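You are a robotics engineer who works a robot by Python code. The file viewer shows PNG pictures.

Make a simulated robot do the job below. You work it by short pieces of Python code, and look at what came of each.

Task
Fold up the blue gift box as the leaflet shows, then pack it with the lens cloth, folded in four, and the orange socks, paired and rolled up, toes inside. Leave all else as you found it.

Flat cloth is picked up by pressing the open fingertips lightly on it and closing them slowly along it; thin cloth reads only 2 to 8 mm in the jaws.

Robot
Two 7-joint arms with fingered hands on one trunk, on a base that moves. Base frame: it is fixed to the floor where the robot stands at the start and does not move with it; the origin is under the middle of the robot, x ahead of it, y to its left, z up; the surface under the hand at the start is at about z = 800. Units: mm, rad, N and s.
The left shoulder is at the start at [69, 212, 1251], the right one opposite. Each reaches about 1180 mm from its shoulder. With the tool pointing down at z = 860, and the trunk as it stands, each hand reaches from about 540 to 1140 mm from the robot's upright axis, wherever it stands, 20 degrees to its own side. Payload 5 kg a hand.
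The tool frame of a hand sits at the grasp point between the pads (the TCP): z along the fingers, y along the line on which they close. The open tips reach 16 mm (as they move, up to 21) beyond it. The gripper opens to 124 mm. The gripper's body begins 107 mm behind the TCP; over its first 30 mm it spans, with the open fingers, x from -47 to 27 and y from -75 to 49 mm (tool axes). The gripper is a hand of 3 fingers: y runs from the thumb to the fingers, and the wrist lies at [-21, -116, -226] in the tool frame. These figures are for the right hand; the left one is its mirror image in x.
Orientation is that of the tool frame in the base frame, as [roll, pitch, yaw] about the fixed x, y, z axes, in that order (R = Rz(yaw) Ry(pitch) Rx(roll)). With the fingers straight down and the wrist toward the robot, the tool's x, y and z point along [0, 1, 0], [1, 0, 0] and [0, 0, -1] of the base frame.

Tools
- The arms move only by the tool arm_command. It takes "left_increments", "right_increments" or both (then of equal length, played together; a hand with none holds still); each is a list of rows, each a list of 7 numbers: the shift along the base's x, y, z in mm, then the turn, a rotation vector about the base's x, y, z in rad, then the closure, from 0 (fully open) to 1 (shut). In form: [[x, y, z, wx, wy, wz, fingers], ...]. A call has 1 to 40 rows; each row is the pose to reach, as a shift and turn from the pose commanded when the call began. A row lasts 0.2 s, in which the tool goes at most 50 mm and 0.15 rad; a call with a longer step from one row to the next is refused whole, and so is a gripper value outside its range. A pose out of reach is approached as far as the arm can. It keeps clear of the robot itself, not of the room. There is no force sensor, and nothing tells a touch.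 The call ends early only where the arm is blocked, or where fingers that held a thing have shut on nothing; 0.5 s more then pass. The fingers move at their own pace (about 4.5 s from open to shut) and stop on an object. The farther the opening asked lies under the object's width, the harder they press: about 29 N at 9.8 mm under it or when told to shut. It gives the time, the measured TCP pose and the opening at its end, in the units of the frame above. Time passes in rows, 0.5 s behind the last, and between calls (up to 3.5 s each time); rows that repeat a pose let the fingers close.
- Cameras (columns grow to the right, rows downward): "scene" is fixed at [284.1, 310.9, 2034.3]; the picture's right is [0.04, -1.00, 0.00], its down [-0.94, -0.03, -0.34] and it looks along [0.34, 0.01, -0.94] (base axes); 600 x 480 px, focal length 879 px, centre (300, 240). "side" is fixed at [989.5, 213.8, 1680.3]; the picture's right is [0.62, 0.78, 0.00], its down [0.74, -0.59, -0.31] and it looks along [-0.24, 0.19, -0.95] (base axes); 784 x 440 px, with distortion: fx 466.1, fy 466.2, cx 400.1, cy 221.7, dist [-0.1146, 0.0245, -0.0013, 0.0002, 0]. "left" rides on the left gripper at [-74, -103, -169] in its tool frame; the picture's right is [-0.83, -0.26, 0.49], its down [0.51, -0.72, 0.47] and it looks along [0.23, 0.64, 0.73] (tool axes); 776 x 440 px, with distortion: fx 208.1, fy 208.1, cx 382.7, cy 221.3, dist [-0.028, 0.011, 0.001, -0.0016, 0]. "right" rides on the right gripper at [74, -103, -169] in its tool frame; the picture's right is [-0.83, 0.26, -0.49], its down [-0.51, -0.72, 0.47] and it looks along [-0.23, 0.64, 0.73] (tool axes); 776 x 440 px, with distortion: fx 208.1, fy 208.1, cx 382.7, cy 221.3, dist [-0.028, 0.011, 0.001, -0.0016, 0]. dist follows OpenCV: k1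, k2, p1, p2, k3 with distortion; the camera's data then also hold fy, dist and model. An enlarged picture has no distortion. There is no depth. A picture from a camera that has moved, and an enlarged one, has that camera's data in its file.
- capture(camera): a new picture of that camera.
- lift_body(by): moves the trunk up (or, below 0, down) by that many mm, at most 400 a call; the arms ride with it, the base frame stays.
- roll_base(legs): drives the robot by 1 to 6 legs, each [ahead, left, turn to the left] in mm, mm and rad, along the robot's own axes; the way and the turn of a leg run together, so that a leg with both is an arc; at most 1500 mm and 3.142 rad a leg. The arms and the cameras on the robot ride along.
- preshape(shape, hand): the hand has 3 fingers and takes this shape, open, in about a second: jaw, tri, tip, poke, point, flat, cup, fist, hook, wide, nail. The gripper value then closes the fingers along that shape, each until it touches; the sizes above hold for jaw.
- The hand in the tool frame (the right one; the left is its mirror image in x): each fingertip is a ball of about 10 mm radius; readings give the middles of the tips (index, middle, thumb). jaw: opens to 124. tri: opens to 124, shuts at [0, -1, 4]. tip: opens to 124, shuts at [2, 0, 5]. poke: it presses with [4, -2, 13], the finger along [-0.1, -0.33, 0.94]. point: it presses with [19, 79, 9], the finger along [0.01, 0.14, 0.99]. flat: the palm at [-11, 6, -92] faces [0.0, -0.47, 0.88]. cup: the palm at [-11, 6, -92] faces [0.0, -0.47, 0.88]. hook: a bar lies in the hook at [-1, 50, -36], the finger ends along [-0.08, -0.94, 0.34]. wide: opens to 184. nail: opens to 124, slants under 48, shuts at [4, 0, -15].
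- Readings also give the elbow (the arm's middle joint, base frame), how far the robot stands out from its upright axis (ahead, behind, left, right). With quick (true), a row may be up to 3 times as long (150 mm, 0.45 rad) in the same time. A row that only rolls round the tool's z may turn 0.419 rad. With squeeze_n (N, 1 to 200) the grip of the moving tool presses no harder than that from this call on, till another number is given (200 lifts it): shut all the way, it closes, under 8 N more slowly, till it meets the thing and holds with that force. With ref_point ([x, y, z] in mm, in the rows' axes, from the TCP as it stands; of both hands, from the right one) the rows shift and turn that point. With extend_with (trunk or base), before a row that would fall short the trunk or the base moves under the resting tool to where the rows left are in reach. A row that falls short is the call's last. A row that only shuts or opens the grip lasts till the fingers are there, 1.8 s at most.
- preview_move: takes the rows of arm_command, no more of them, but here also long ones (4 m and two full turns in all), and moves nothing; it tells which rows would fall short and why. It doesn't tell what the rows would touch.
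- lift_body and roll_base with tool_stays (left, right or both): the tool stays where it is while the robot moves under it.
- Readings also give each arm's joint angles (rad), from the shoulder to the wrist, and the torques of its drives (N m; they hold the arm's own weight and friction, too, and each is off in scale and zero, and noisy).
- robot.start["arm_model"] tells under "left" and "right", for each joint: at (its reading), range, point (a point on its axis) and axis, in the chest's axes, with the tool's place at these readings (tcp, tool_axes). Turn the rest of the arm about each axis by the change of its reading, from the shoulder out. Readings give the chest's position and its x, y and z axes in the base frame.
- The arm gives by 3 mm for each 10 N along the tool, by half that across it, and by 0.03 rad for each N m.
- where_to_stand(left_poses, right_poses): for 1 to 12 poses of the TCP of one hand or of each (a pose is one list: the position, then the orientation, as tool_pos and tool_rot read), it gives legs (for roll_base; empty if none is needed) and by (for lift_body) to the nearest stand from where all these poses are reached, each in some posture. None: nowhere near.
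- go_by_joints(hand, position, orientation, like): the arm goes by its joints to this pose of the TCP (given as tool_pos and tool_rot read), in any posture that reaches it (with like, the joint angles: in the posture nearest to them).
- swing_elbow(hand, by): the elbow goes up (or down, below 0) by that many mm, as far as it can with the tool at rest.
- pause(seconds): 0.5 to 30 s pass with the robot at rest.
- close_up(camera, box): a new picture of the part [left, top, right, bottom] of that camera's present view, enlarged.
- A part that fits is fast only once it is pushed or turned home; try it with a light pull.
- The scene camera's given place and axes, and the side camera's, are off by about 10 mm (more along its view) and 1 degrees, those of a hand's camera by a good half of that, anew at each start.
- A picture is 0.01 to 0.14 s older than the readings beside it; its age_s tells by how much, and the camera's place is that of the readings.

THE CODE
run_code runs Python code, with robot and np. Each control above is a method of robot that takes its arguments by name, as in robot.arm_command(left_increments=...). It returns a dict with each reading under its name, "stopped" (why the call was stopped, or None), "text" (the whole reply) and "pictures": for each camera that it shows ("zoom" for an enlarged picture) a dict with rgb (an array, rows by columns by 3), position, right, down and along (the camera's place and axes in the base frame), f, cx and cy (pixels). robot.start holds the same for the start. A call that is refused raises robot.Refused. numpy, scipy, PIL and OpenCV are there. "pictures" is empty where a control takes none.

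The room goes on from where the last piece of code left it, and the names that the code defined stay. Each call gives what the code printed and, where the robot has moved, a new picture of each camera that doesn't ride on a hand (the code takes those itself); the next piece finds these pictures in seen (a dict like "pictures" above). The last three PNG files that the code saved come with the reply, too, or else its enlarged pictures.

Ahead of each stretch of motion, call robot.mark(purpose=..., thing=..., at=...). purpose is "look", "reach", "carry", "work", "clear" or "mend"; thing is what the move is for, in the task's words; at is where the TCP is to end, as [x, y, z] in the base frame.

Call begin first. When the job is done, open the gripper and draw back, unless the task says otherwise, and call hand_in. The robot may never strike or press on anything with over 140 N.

Request:
begin()

```text
The code runs in /workdir/runs/start0.
clock: 0.0
left_tool_pos: [505.8, 490.3, 987.0]
left_tool_rot: [-3.138, -0.005, 1.574]
left_width: 123.5
left_shape: jaw
left_fingertips: [[-8.6, 70.9, 3.4], [15.8, 71.5, 5.3], [-0.1, -71.8, 2.0]]
left_joint angles: [0.258, 0.859, 0.586, 2.306, 0.981, -1.611, 0.241]
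left_joint torques: [10.45, 28.15, 10.18, 5.7, -1.11, 1.31, 0.03]
left_elbow: [40.0, 587.2, 954.0]
right_tool_pos: [656.9, 50.5, 927.6]
right_tool_rot: [3.138, 0.002, 1.562]
right_width: 123.8
right_shape: jaw
right_fingertips: [[8.6, 71.6, 4.0], [-16.1, 71.9, 4.5], [0.0, -71.8, 2.1]]
right_joint angles: [1.597, 0.476, -1.325, 2.053, 0.592, -1.695, 1.393]
right_joint torques: [37.31, -1.05, 16.6, 6.12, -1.12, 0.24, 0.1]
right_elbow: [473.1, -400.1, 1075.0]
trunk travel left (down, up): [-445.0, 119.0]
robot x, y, heading: [-0.1, -1.5, 0.002]
stands out: [750.0, 260.0, 680.0, 480.0]
chest position: [51.6, -0.3, 1259.7]
chest axes: [[0.8974, 0.0, -0.4413], [0.0, 1.0, 0.0], [0.4413, 0.0, 0.8974]]
at 0 s; pictures: scene, side
```

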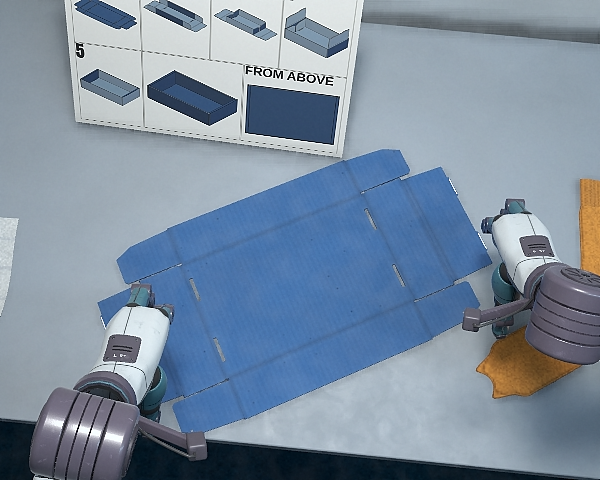

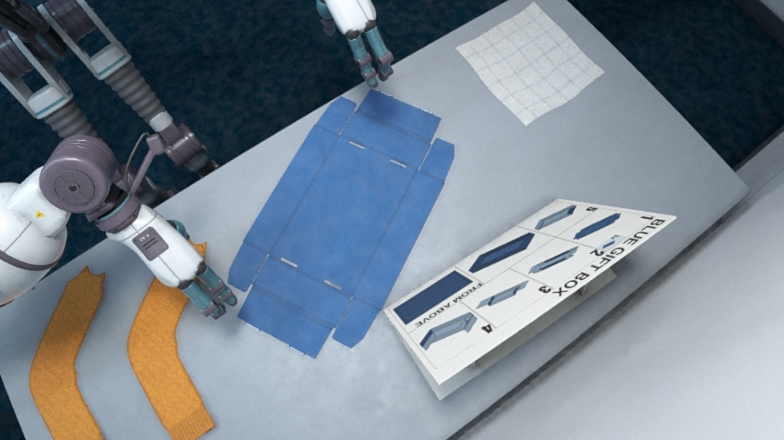

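```python
from PIL import Image
import cv2
print(robot.start.keys())
print(robot.start['arm_model'])
def save(p,name,scale=1):
    im=Image.fromarray(np.asarray(p['rgb']).astype(np.uint8))
    if scale!=1: im=im.resize((int(im.width*scale),int(im.height*scale)),Image.LANCZOS)
    im.save(name)
r=robot.close_up(camera='scene',box=[60,0,370,170]); print(r['text']); save(r['pictures']['zoom'],'a.png')
r=robot.close_up(camera='side',box=[380,180,690,410]); save(r['pictures']['zoom'],'b.png')
print({k:v for k,v in r['pictures']['zoom'].items() if k!='rgb'}, r['pictures']['zoom']['rgb'].shape)
r=robot.close_up(camera='side',box=[210,70,470,370]); save(r['pictures']['zoom'],'c.png')
```

```text
dict_keys(['stopped', 'text', 'clock', 'left_tool_pos', 'left_tool_rot', 'left_width', 'left_shape', 'left_fingertips', 'left_joint angles', 'left_joint torques', 'left_elbow', 'right_tool_pos', 'right_tool_rot', 'right_width', 'right_shape', 'right_fingertips', 'right_joint angles', 'right_joint torques', 'right_elbow', 'trunk travel left (down, up)', 'robot x, y, heading', 'stands out', 'chest position', 'chest axes', 'pictures', 'arm_model'])
{'left': {'at': [0.25831, 0.85923, 0.58695, 2.30541, 0.98053, -1.61129, 0.24103], 'range': [[-1.15192, 2.96706], [-0.40143, 2.56563], [-2.56563, 2.56563], [0.03491, 2.51327], [-2.86234, 2.86234], [-2.00713, 2.00713], [-3.00197, 3.00197]], 'point': [[20.0, 127.9, 0.0], [20.0, 211.7, 0.0], [43.9, 320.4, -90.6], [124.8, 587.0, -279.8], [203.5, 582.1, -157.1], [325.4, 510.2, 107.7], [374.4, 510.6, 82.7]], 'axis': [[0.0, -1.0, 0.0], [0.9668, 0.0, 0.2554], [-0.1668, -0.7574, 0.6313], [0.6965, -0.5437, -0.4682], [-0.4061, 0.2393, -0.8819], [-0.1037, -0.9709, -0.2157], [-0.8908, -0.0058, 0.4544]], 'slides': [False, False, False, False, False, False, False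], 'tcp': [528.4, 490.4, -44.4], 'tool_axes': [[-0.0049, 1.0, 0.0031], [0.899, 0.003, 0.438], [0.438, 0.005, -0.899]]}, 'right': {'at': [1.59628, 0.47665, -1.3254, 2.05233, 0.59219, -1.69471, 1.39225], 'range': [[-1.15192, 2.96706], [-0.40143, 2.56563], [-2.56563, 2.56563], [0.03491, 2.51327], [-2.86234, 2.86234], [-2.00713, 2.00713], [-3.00197, 3.00197]], 'point': [[20.0, -128.0, 0.0], [20.0, -211.7, 0.0], [147.5, -277.6, 3.3], [460.7, -400.2, 20.0], [493.1, -262.5, 55.3], [486.2, 30.7, 119.8], [535.4, 30.3, 95.1]], 'axis': [[0.0, -1.0, 0.0], [0.0256, 0.0, -0.9997], [0.8883, -0.4588, 0.0227], [-0.1362, -0.2159, 0.9669], [-0.0227, 0.9764, 0.2148], [0.4398, -0.1832, 0.8792], [0.8937, -0.0071, -0.4485]], 'slides': [False, False, False, False, False, False, False], 'tcp': [690.3, 50.5, -30.8], 'tool_axes': [[0.0089, 1.0, 0.002], [0.8961, -0.0089, 0.4438], [0.4438, -0.0022, -0.8961]]}}
1.94 times; it has an f, cx and cy of its own
{'position': array([ 989.5,  213.8, 1680.3]), 'right': array([0.6239, 0.7815, 0.    ]), 'down': array([ 0.744 , -0.594 , -0.3061]), 'along': array([-0.2392,  0.191 , -0.952 ]), 'f': 844.5, 'cx': 130.2, 'cy': 78.5, 'age_s': 0.043} (443, 784, 3)
at 0 s; pictures: a.png, b.png, c.png
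```

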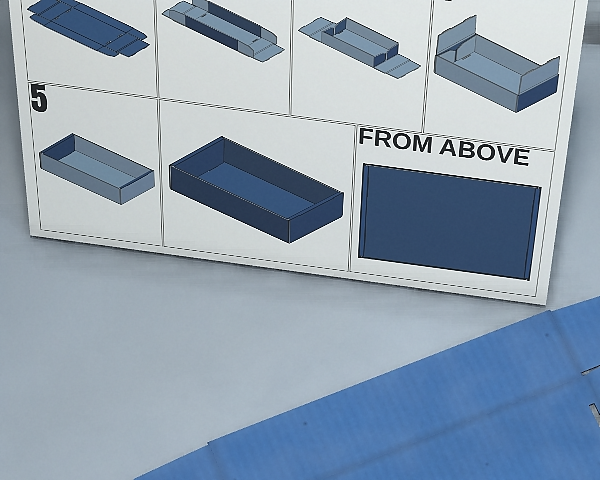

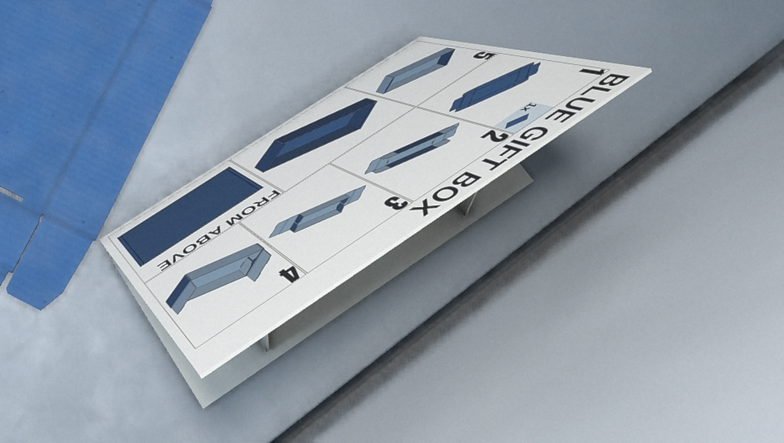

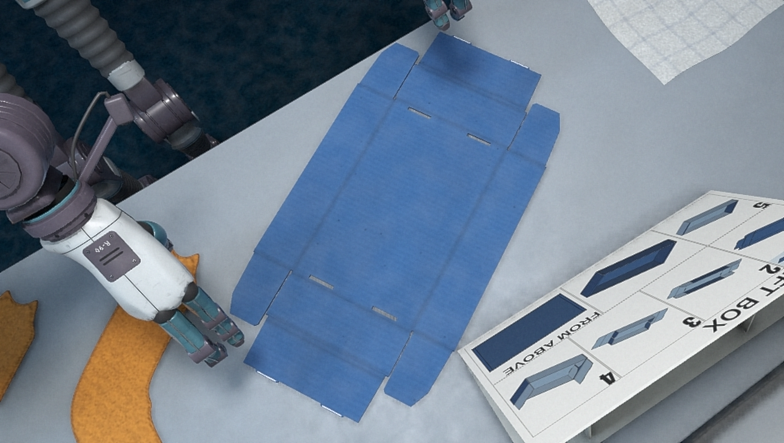

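```python
r=robot.close_up(camera='scene',box=[65,0,215,120]); save(r['pictures']['zoom'],'a.png',1.5)
r=robot.close_up(camera='scene',box=[210,0,360,120]); save(r['pictures']['zoom'],'b.png',1.5)
L=robot.capture(camera='left')['pictures']['left']; R=robot.capture(camera='right')['pictures']['right']
Image.fromarray(np.vstack([L['rgb'],R['rgb']])).save('c.png')
for p in (L,R): print({k:v for k,v in p.items() if k!='rgb'})
for k,p in robot.start['pictures'].items(): print({k:v for k,v in p.items() if k!='rgb'})
```

```text
{'position': array([ 403. ,  414.9, 1155.6]), 'right': array([-0.2623, -0.8282, -0.4952]), 'down': array([-0.7242,  0.5081, -0.4662]), 'along': array([ 0.6377,  0.2363, -0.7331]), 'f': 208.1, 'cx': 382.7, 'cy': 221.3, 'fy': 208.1, 'dist': array([-0.028 ,  0.011 ,  0.001 , -0.0016,  0.    ]), 'model': 'radial', 'age_s': 0.043}
{'position': array([ 554.5,  126. , 1095.5]), 'right': array([ 0.2522, -0.8316,  0.4948]), 'down': array([-0.7255, -0.5009, -0.472 ]), 'along': array([ 0.6403, -0.24  , -0.7296]), 'f': 208.1, 'cx': 382.7, 'cy': 221.3, 'fy': 208.1, 'dist': array([-0.028 ,  0.011 ,  0.001 , -0.0016,  0.    ]), 'model': 'radial', 'age_s': 0.04}
{'position': array([ 284.1,  310.9, 2034.3]), 'right': array([ 0.0372, -0.9993,  0.    ]), 'down': array([-0.9383, -0.0349, -0.344 ]), 'along': array([ 0.3437,  0.0128, -0.939 ]), 'f': 879.4, 'cx': 300.0, 'cy': 240.0, 'age_s': 0.045}
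{'position': array([ 554.5,  126. , 1095.5]), 'right': array([ 0.2522, -0.8316,  0.4948]), 'down': array([-0.7255, -0.5009, -0.472 ]), 'along': array([ 0.6403, -0.24  , -0.7296]), 'f': 208.1, 'cx': 382.7, 'cy': 221.3, 'fy': 208.1, 'dist': array([-0.028 ,  0.011 ,  0.001 , -0.0016,  0.    ]), 'model': 'radial', 'age_s': 0.04}
{'position': array([ 403. ,  414.9, 1155.6]), 'right': array([-0.2623, -0.8282, -0.4952]), 'down': array([-0.7242,  0.5081, -0.4662]), 'along': array([ 0.6377,  0.2363, -0.7331]), 'f': 208.1, 'cx': 382.7, 'cy': 221.3, 'fy': 208.1, 'dist': array([-0.028 ,  0.011 ,  0.001 , -0.0016,  0.    ]), 'model': 'radial', 'age_s': 0.043}
{'position': array([ 989.5,  213.8, 1680.3]), 'right': array([0.6239, 0.7815, 0.    ]), 'down': array([ 0.744 , -0.594 , -0.3061]), 'along': array([-0.2392,  0.191 , -0.952 ]), 'f': 466.1, 'cx': 400.1, 'cy': 221.7, 'fy': 466.2, 'dist': array([-0.1146,  0.0245, -0.0013,  0.0002,  0.    ]), 'model': 'radial', 'age_s': 0.043}
at 0 s; pictures: a.png, b.png, c.png
```

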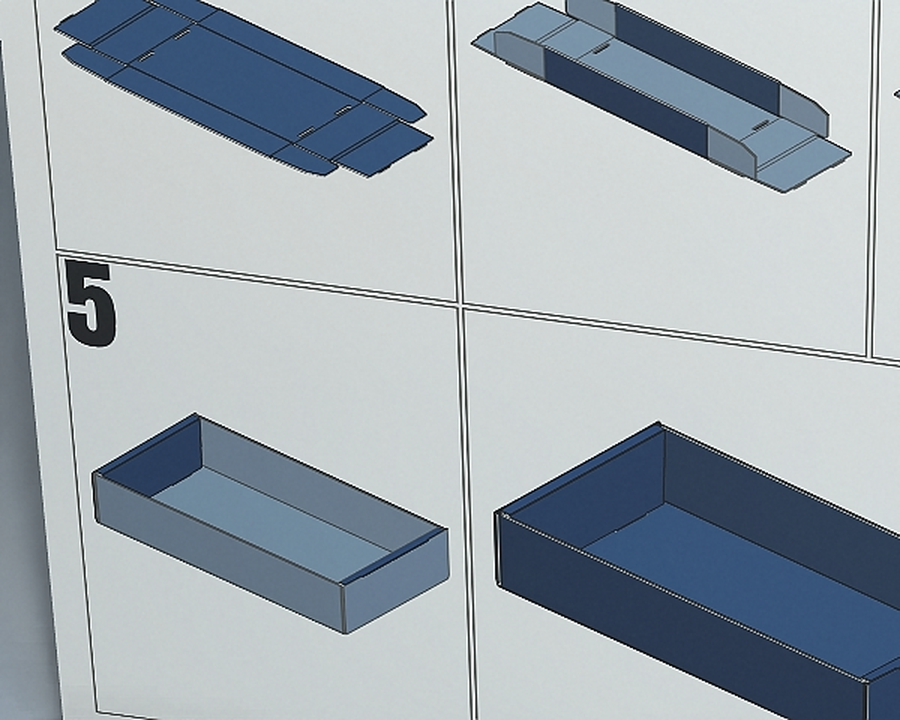

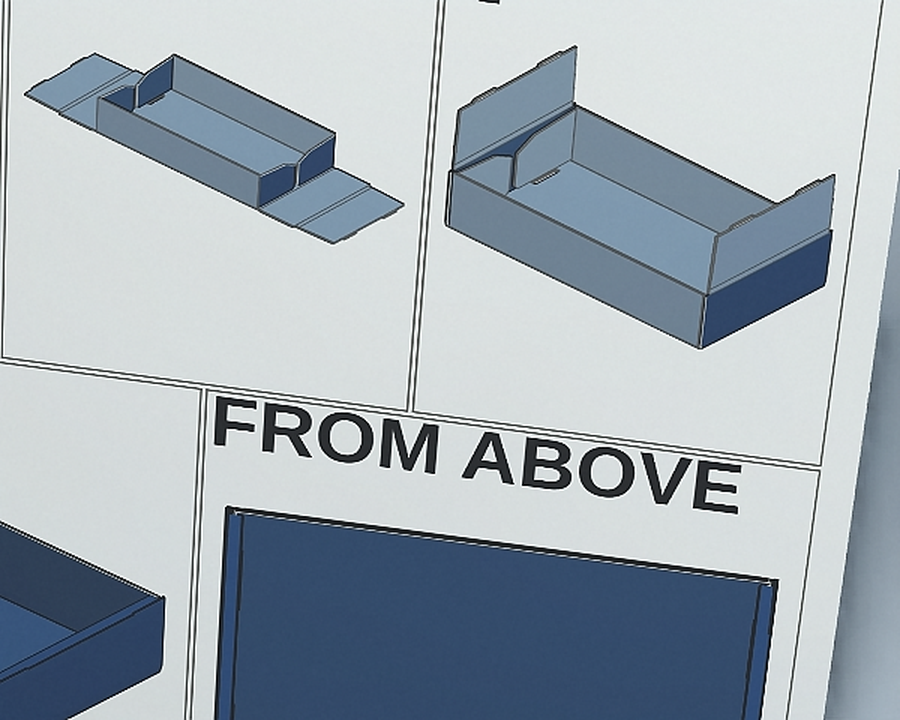

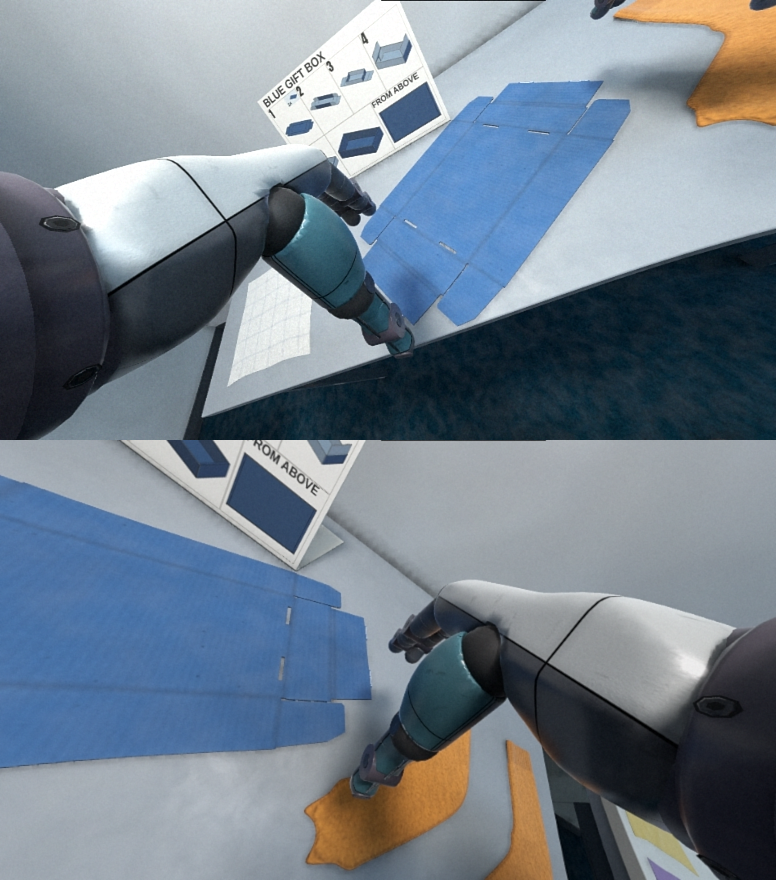

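```python
def ray(p,u,v):
    x=(u-p['cx'])/p['f']; y=(v-p['cy'])/p.get('fy',p['f'])
    if 'dist' in p and p['dist'] is not None:
        K=np.array([[p['f'],0,p['cx']],[0,p.get('fy',p['f']),p['cy']],[0,0,1.]])
        q=cv2.undistortPointsIter(np.array([[[u,v]]],float),K,np.array(p['dist'],float),None,None,(cv2.TERM_CRITERIA_COUNT|cv2.TERM_CRITERIA_EPS,100,1e-9))[0,0]
        x,y=q
    d=x*np.array(p['right'])+y*np.array(p['down'])+np.array(p['along'])
    return np.array(p['position'],float),d/np.linalg.norm(d)
def onz(p,u,v,z=800):
    o,d=ray(p,u,v); return o+d*(z-o[2])/d[2]
def proj(p,P):
    P=np.atleast_2d(np.array(P,float))-np.array(p['position'])
    Z=P@np.array(p['along']); x=P@np.array(p['right'])/Z; y=P@np.array(p['down'])/Z
    if 'dist' in p and p['dist'] is not None:
        k1,k2,p1,p2,k3=p['dist']; r2=x*x+y*y; k=1+k1*r2+k2*r2**2+k3*r2**3
        x,y=x*k+2*p1*x*y+p2*(r2+2*x*x), y*k+p1*(r2+2*y*y)+2*p2*x*y
    return np.stack([p['cx']+p['f']*x,p['cy']+p.get('fy',p['f'])*y],-1)
def ortho(p,xr,yr,z=800,s=2):
    # picture: up = +x, left = +y
    xs=np.arange(xr[1],xr[0],-1/s); ys=np.arange(yr[1],yr[0],-1/s)
    X,Y=np.meshgrid(xs,ys,indexing='ij')
    uv=proj(p,np.stack([X.ravel(),Y.ravel(),np.full(X.size,z)],1)).astype(np.float32)
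    return cv2.remap(np.ascontiguousarray(p['rgb']),uv[:,0].reshape(X.shape),uv[:,1].reshape(X.shape),cv2.INTER_CUBIC)
def grid(im,xr,yr,s,step=50):
    im=im.copy()
    for x in range(int(np.ceil(xr[0]/step)*step),int(xr[1])+1,step):
        r=int((xr[1]-x)*s); cv2.line(im,(0,r),(12,r),(255,0,0),1); cv2.putText(im,str(x),(14,r+4),0,0.4,(255,0,0),1)
        for y in range(int(np.ceil(yr[0]/step)*step),int(yr[1])+1,step):
            c=int((yr[1]-y)*s); cv2.drawMarker(im,(c,r),(255,0,0),cv2.MARKER_CROSS,5,1)
    for y in range(int(np.ceil(yr[0]/step)*step),int(yr[1])+1,step):
        c=int((yr[1]-y)*s); cv2.putText(im,str(y),(c-12,12),0,0.4,(255,0,0),1)
    return im
S0=robot.start['pictures']
xr=(400,1150);yr=(-450,950)
Image.fromarray(grid(ortho(S0['side'],xr,yr,800,1),xr,yr,1)).save('a.png')
Image.fromarray(grid(ortho(S0['scene'],xr,yr,800,1),xr,yr,1)).save('b.png')
r=robot.close_up(camera='scene',box=[330,135,500,345]); Z1=r['pictures']['zoom']; save(Z1,'c.png',2)
```

```text
at 0 s; pictures: a.png, b.png, c.png
```

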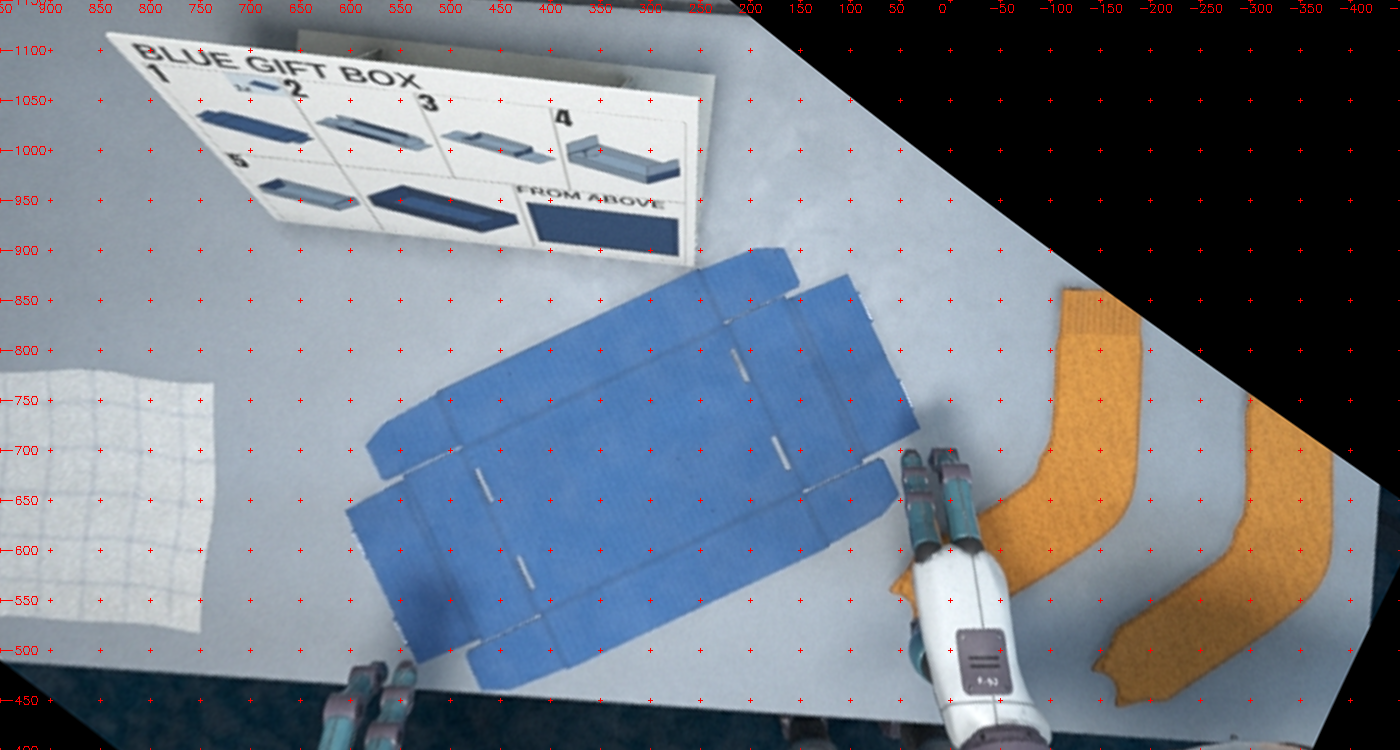

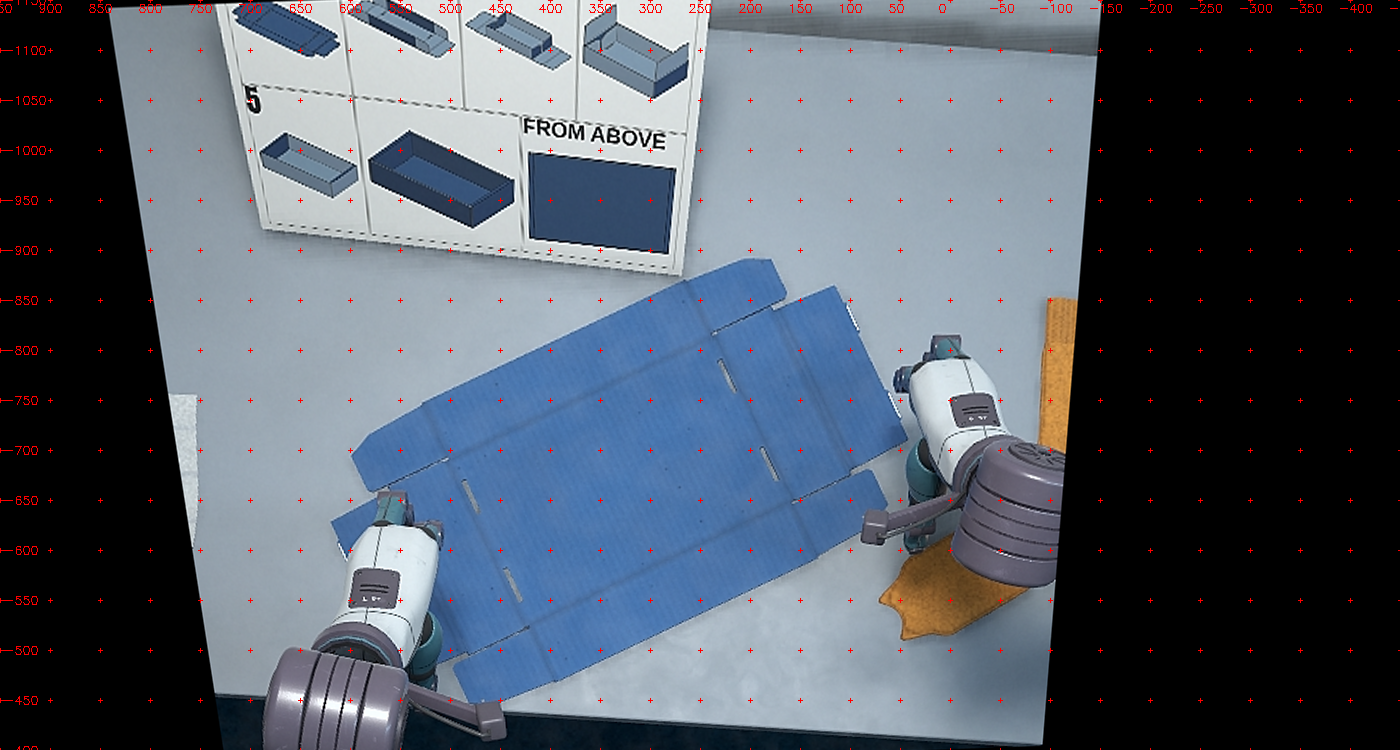

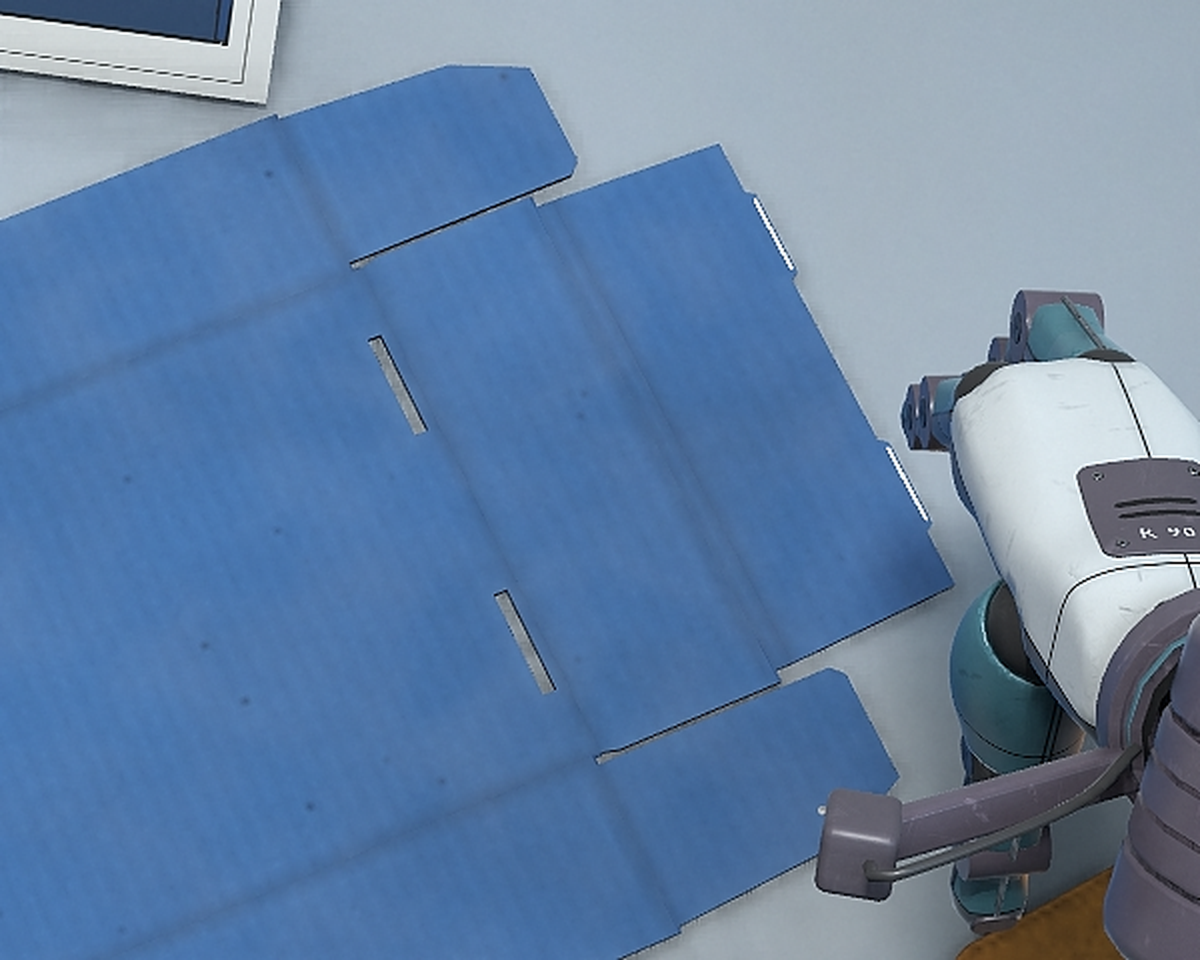

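```python
SIZE={'scene':(600,480),'side':(784,440),'left':(776,440),'right':(776,440)}
def zoom(cam,box):
    return robot.close_up(camera=cam,box=[float(b) for b in box])['pictures']['zoom']
def mosaic(cam,xr,yr,z=800,s=2,mag=3.5,base=None,corr=None):
    base=base or robot.capture(camera=cam)['pictures'][cam]
    W,H=SIZE[cam]
    xs=np.arange(xr[1],xr[0],-1/s); ys=np.arange(yr[1],yr[0],-1/s)
    X,Y=np.meshgrid(xs,ys,indexing='ij')
    P=np.stack([X.ravel(),Y.ravel(),np.full(X.size,float(z))],1)
    cf=corr or (lambda p:p)
    uv=proj(cf(base),P); ok=(uv[:,0]>=0)&(uv[:,0]<W)&(uv[:,1]>=0)&(uv[:,1]<H)&((P-base['position'])@base['along']>0)
    out=ortho(cf(base),xr,yr,z,s).reshape(-1,3).copy()
    tw,th=W/mag,H/mag
    u0,v0=uv[ok].min(0); u1,v1=uv[ok].max(0)
    best=np.full(len(P),-1.0)
    for u in np.arange(u0-tw*.05,u1,tw*.85):
        for v in np.arange(v0-th*.05,v1,th*.85):
            a=min(max(u,0),W-tw); b=min(max(v,0),H-th)
            if not (ok&(uv[:,0]>a)&(uv[:,0]<a+tw)&(uv[:,1]>b)&(uv[:,1]<b+th)).any(): continue
            zp=cf(zoom(cam,[a,b,a+tw,b+th])); h,w=zp['rgb'].shape[:2]
            q=proj(zp,P); m=np.minimum(np.minimum(q[:,0],w-1-q[:,0]),np.minimum(q[:,1],h-1-q[:,1]))
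            sel=(m>1)&(m>best)&ok
            q=q.astype(np.float32)
            im=cv2.remap(np.ascontiguousarray(zp['rgb']),q[:,0].reshape(X.shape),q[:,1].reshape(X.shape),cv2.INTER_LINEAR).reshape(-1,3)
            out[sel]=im[sel]; best[sel]=m[sel]
    return out.reshape(X.shape+(3,))
xr=(430,920);yr=(0,650)
M={}
for cam in ('scene','side','right','left'):
    M[cam]=mosaic(cam,xr,yr,802,2.5)
for cam,n in (('scene','a'),('side','b'),('right','c')):
    Image.fromarray(grid(M[cam],xr,yr,2.5)).save(n+'.png')
```

```text
at 0 s; pictures: a.png, b.png, c.png
```

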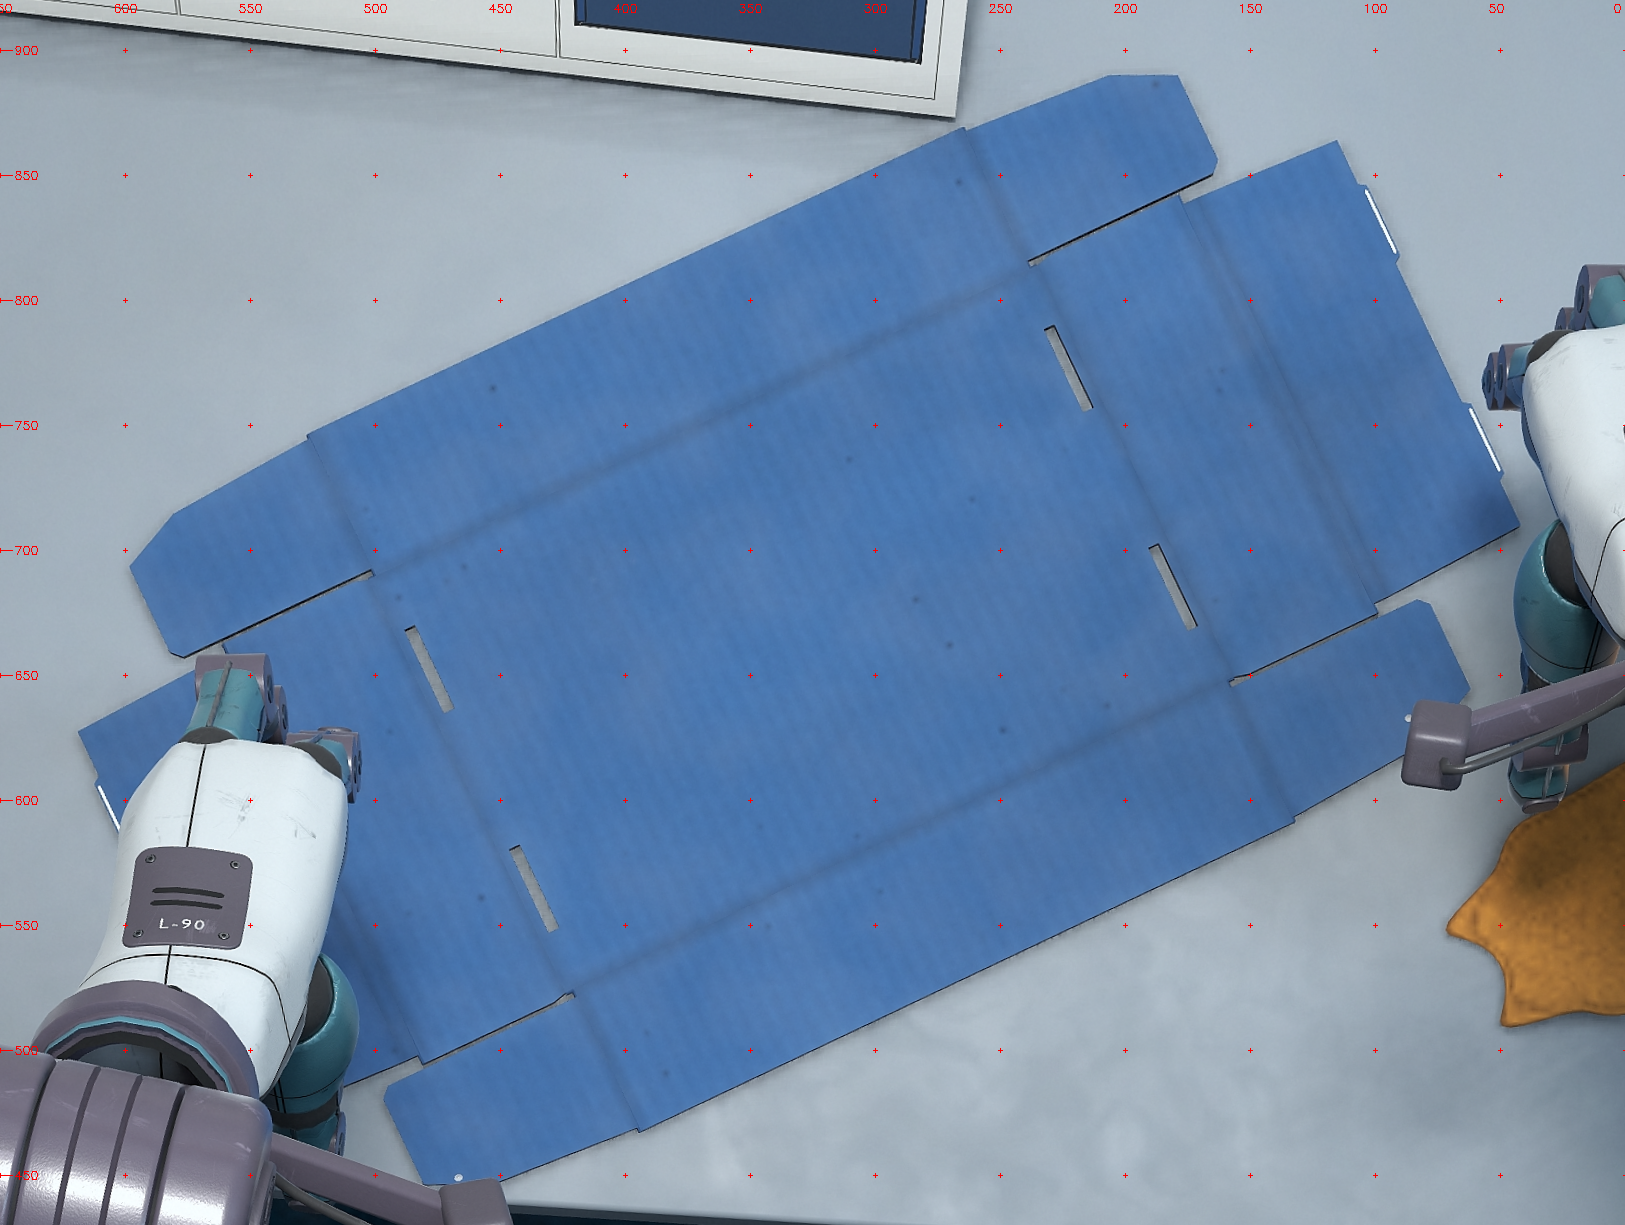

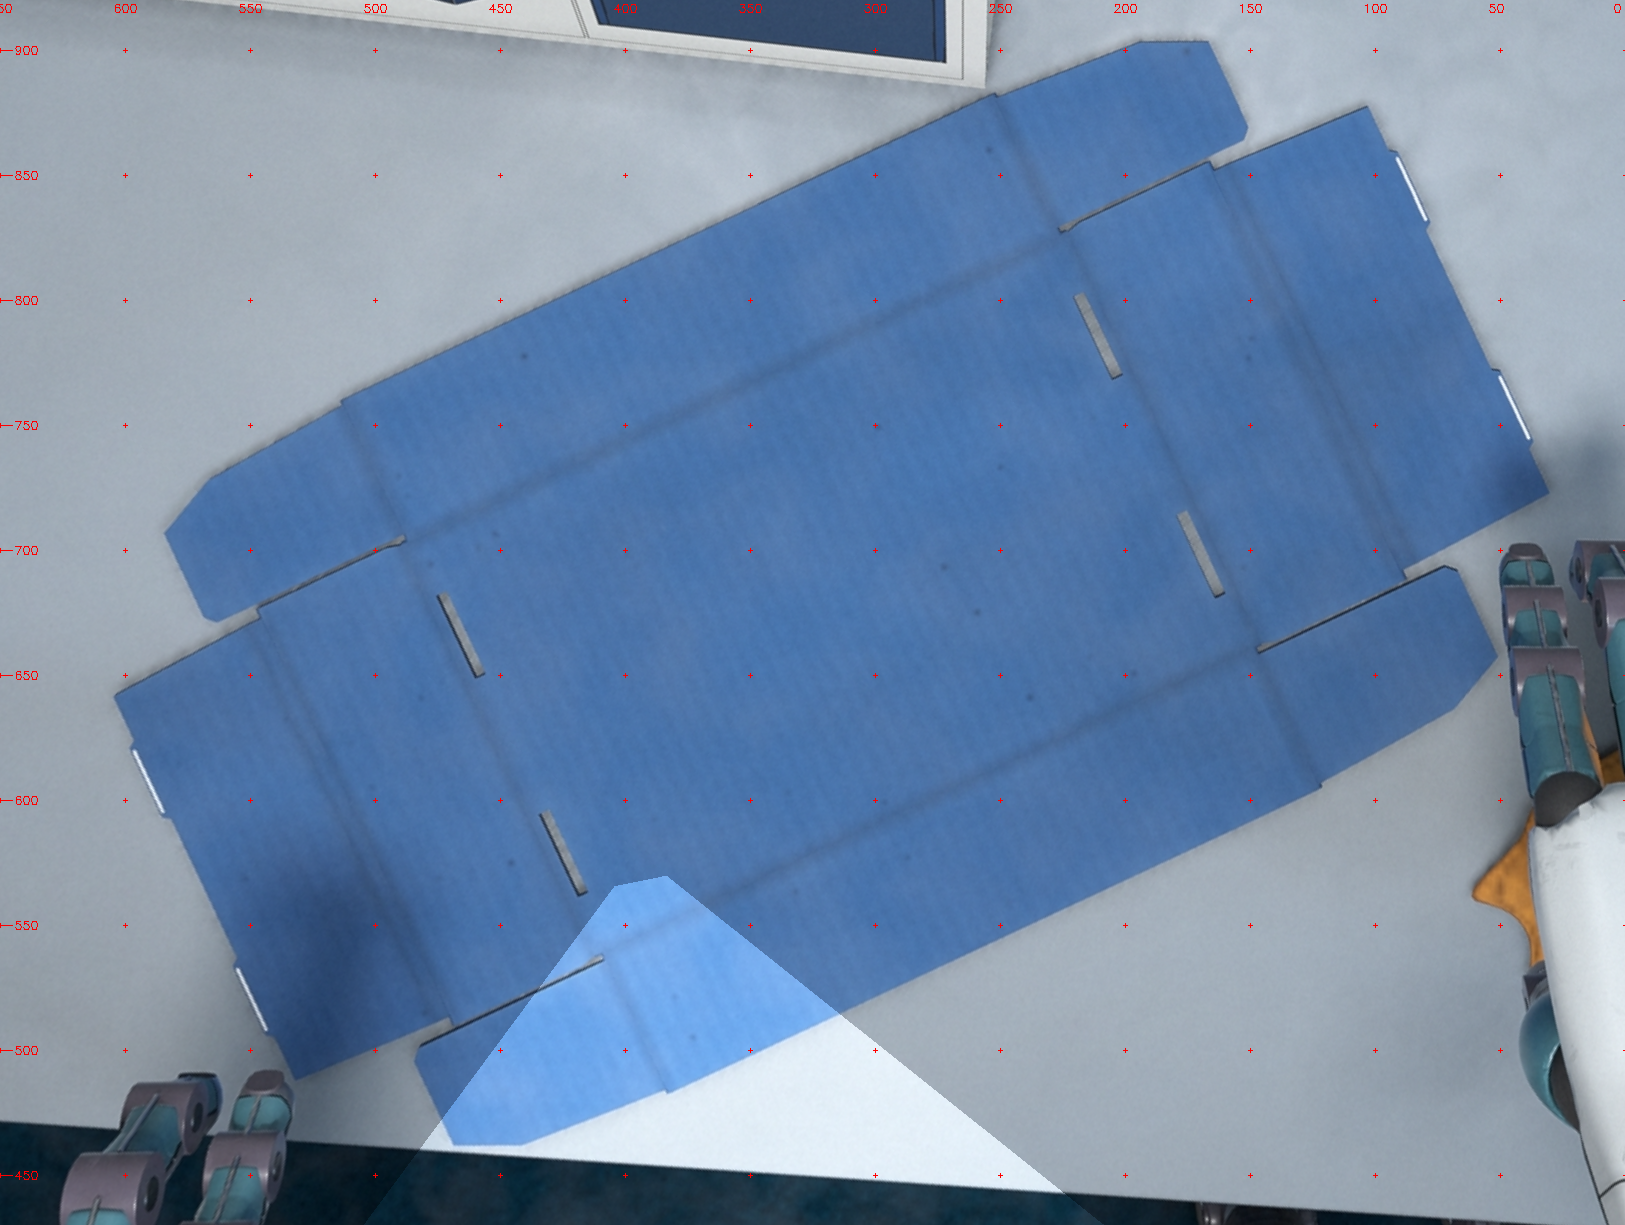

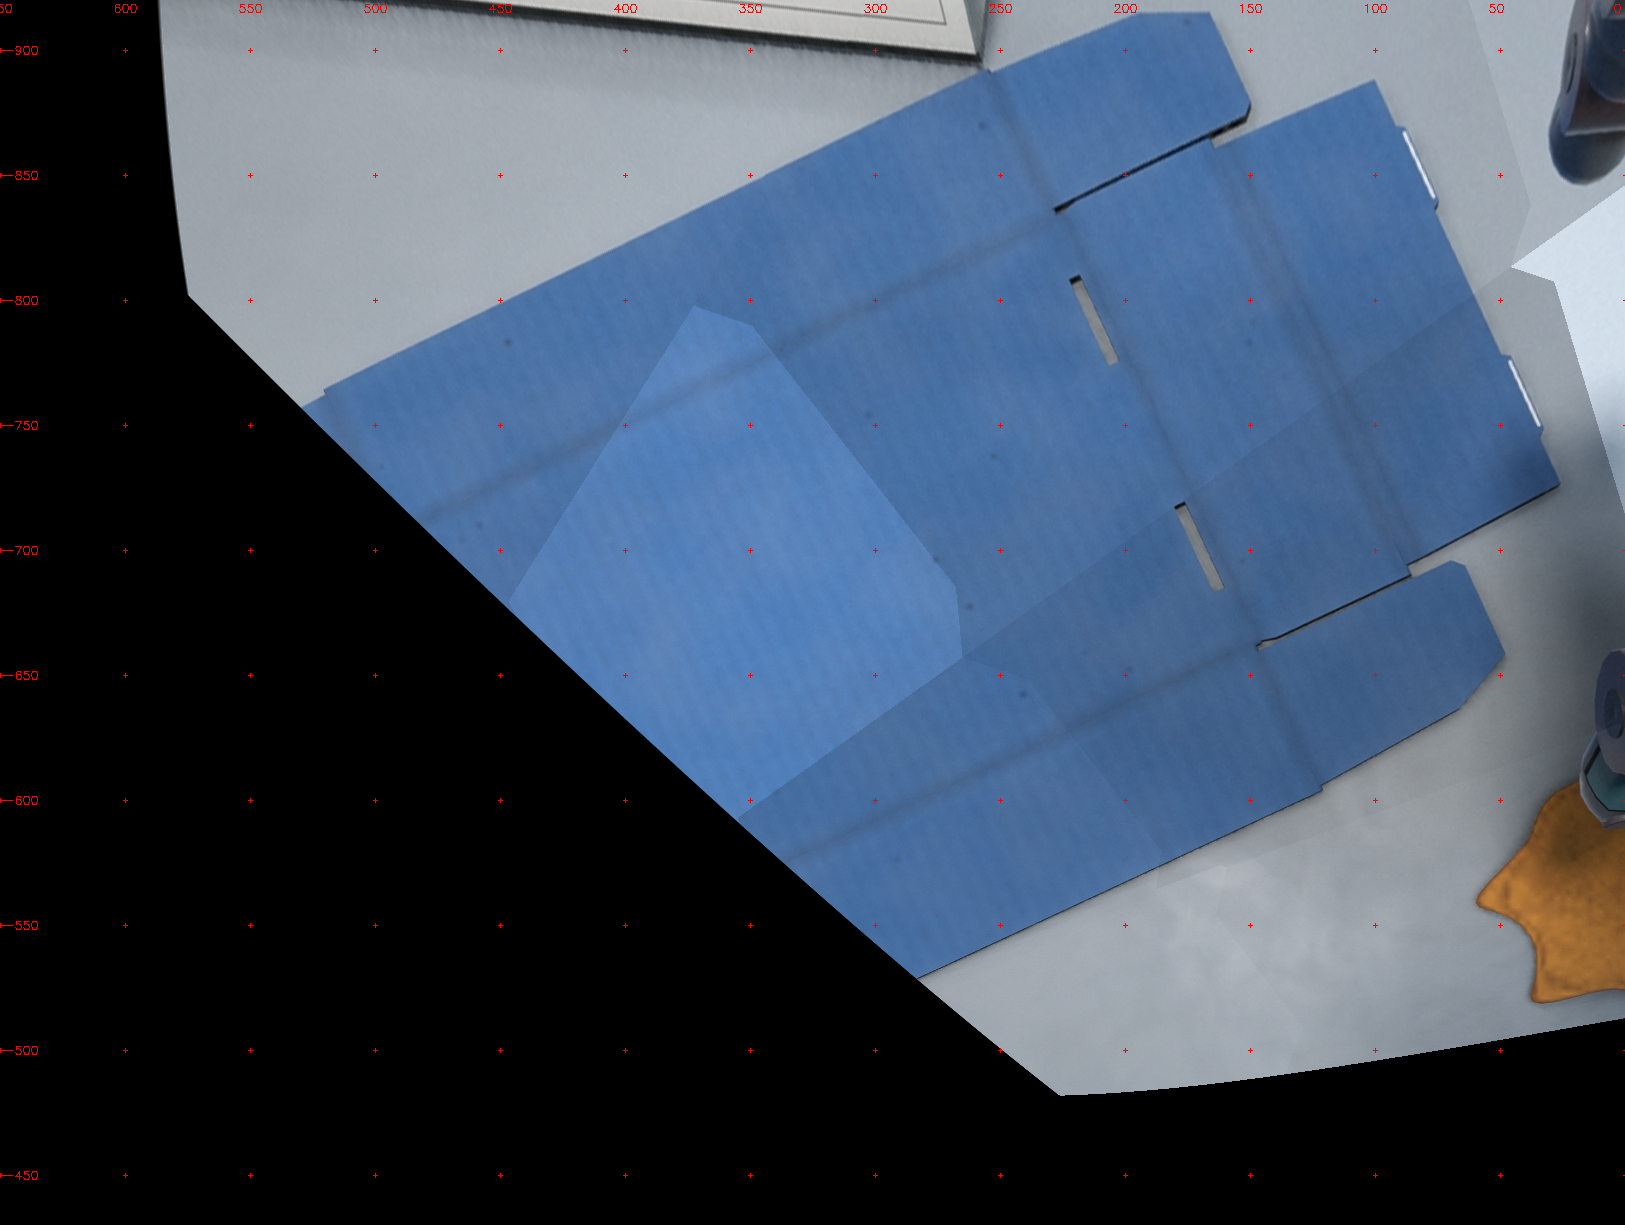

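```python
Image.fromarray(grid(M['left'],xr,yr,2.5)).save('a.png')
from scipy.spatial.transform import Rotation as Rot
st=robot.start
def Rm(rpy): return Rot.from_euler('xyz',rpy).as_matrix()
def tips(r,h): return np.array(r[h+'_tool_pos'])+np.array(r[h+'_fingertips'])@Rm(r[h+'_tool_rot']).T
ims=[]
ZT={}
for cam,h,half in (('side','right',42),('side','left',42),('right','right',0),('left','left',0)):
    T=tips(st,h); uv=proj(S0[cam],T)
    if half:
        c=uv[:2].mean(0); box=[c[0]-65,c[1]-50,c[0]+65,c[1]+24]
    else:
        c=uv.mean(0); box=[c[0]-160,c[1]-90,c[0]+160,c[1]+90]
    z=zoom(cam,box); ZT[cam,h]=z
    im=np.ascontiguousarray(z['rgb']).copy()
    for t,q in zip(T,proj(z,T)):
        rr=10*z['f']/((t-z['position'])@z['along'])
        cv2.circle(im,(int(q[0]),int(q[1])),int(rr),(255,0,0),1)
    ims.append(cv2.copyMakeBorder(im,0,460-im.shape[0],0,790-im.shape[1],0))
Image.fromarray(np.vstack([np.hstack(ims[:2]),np.hstack(ims[2:])])).save('b.png')
```

```text
at 0 s; pictures: a.png, b.png
```

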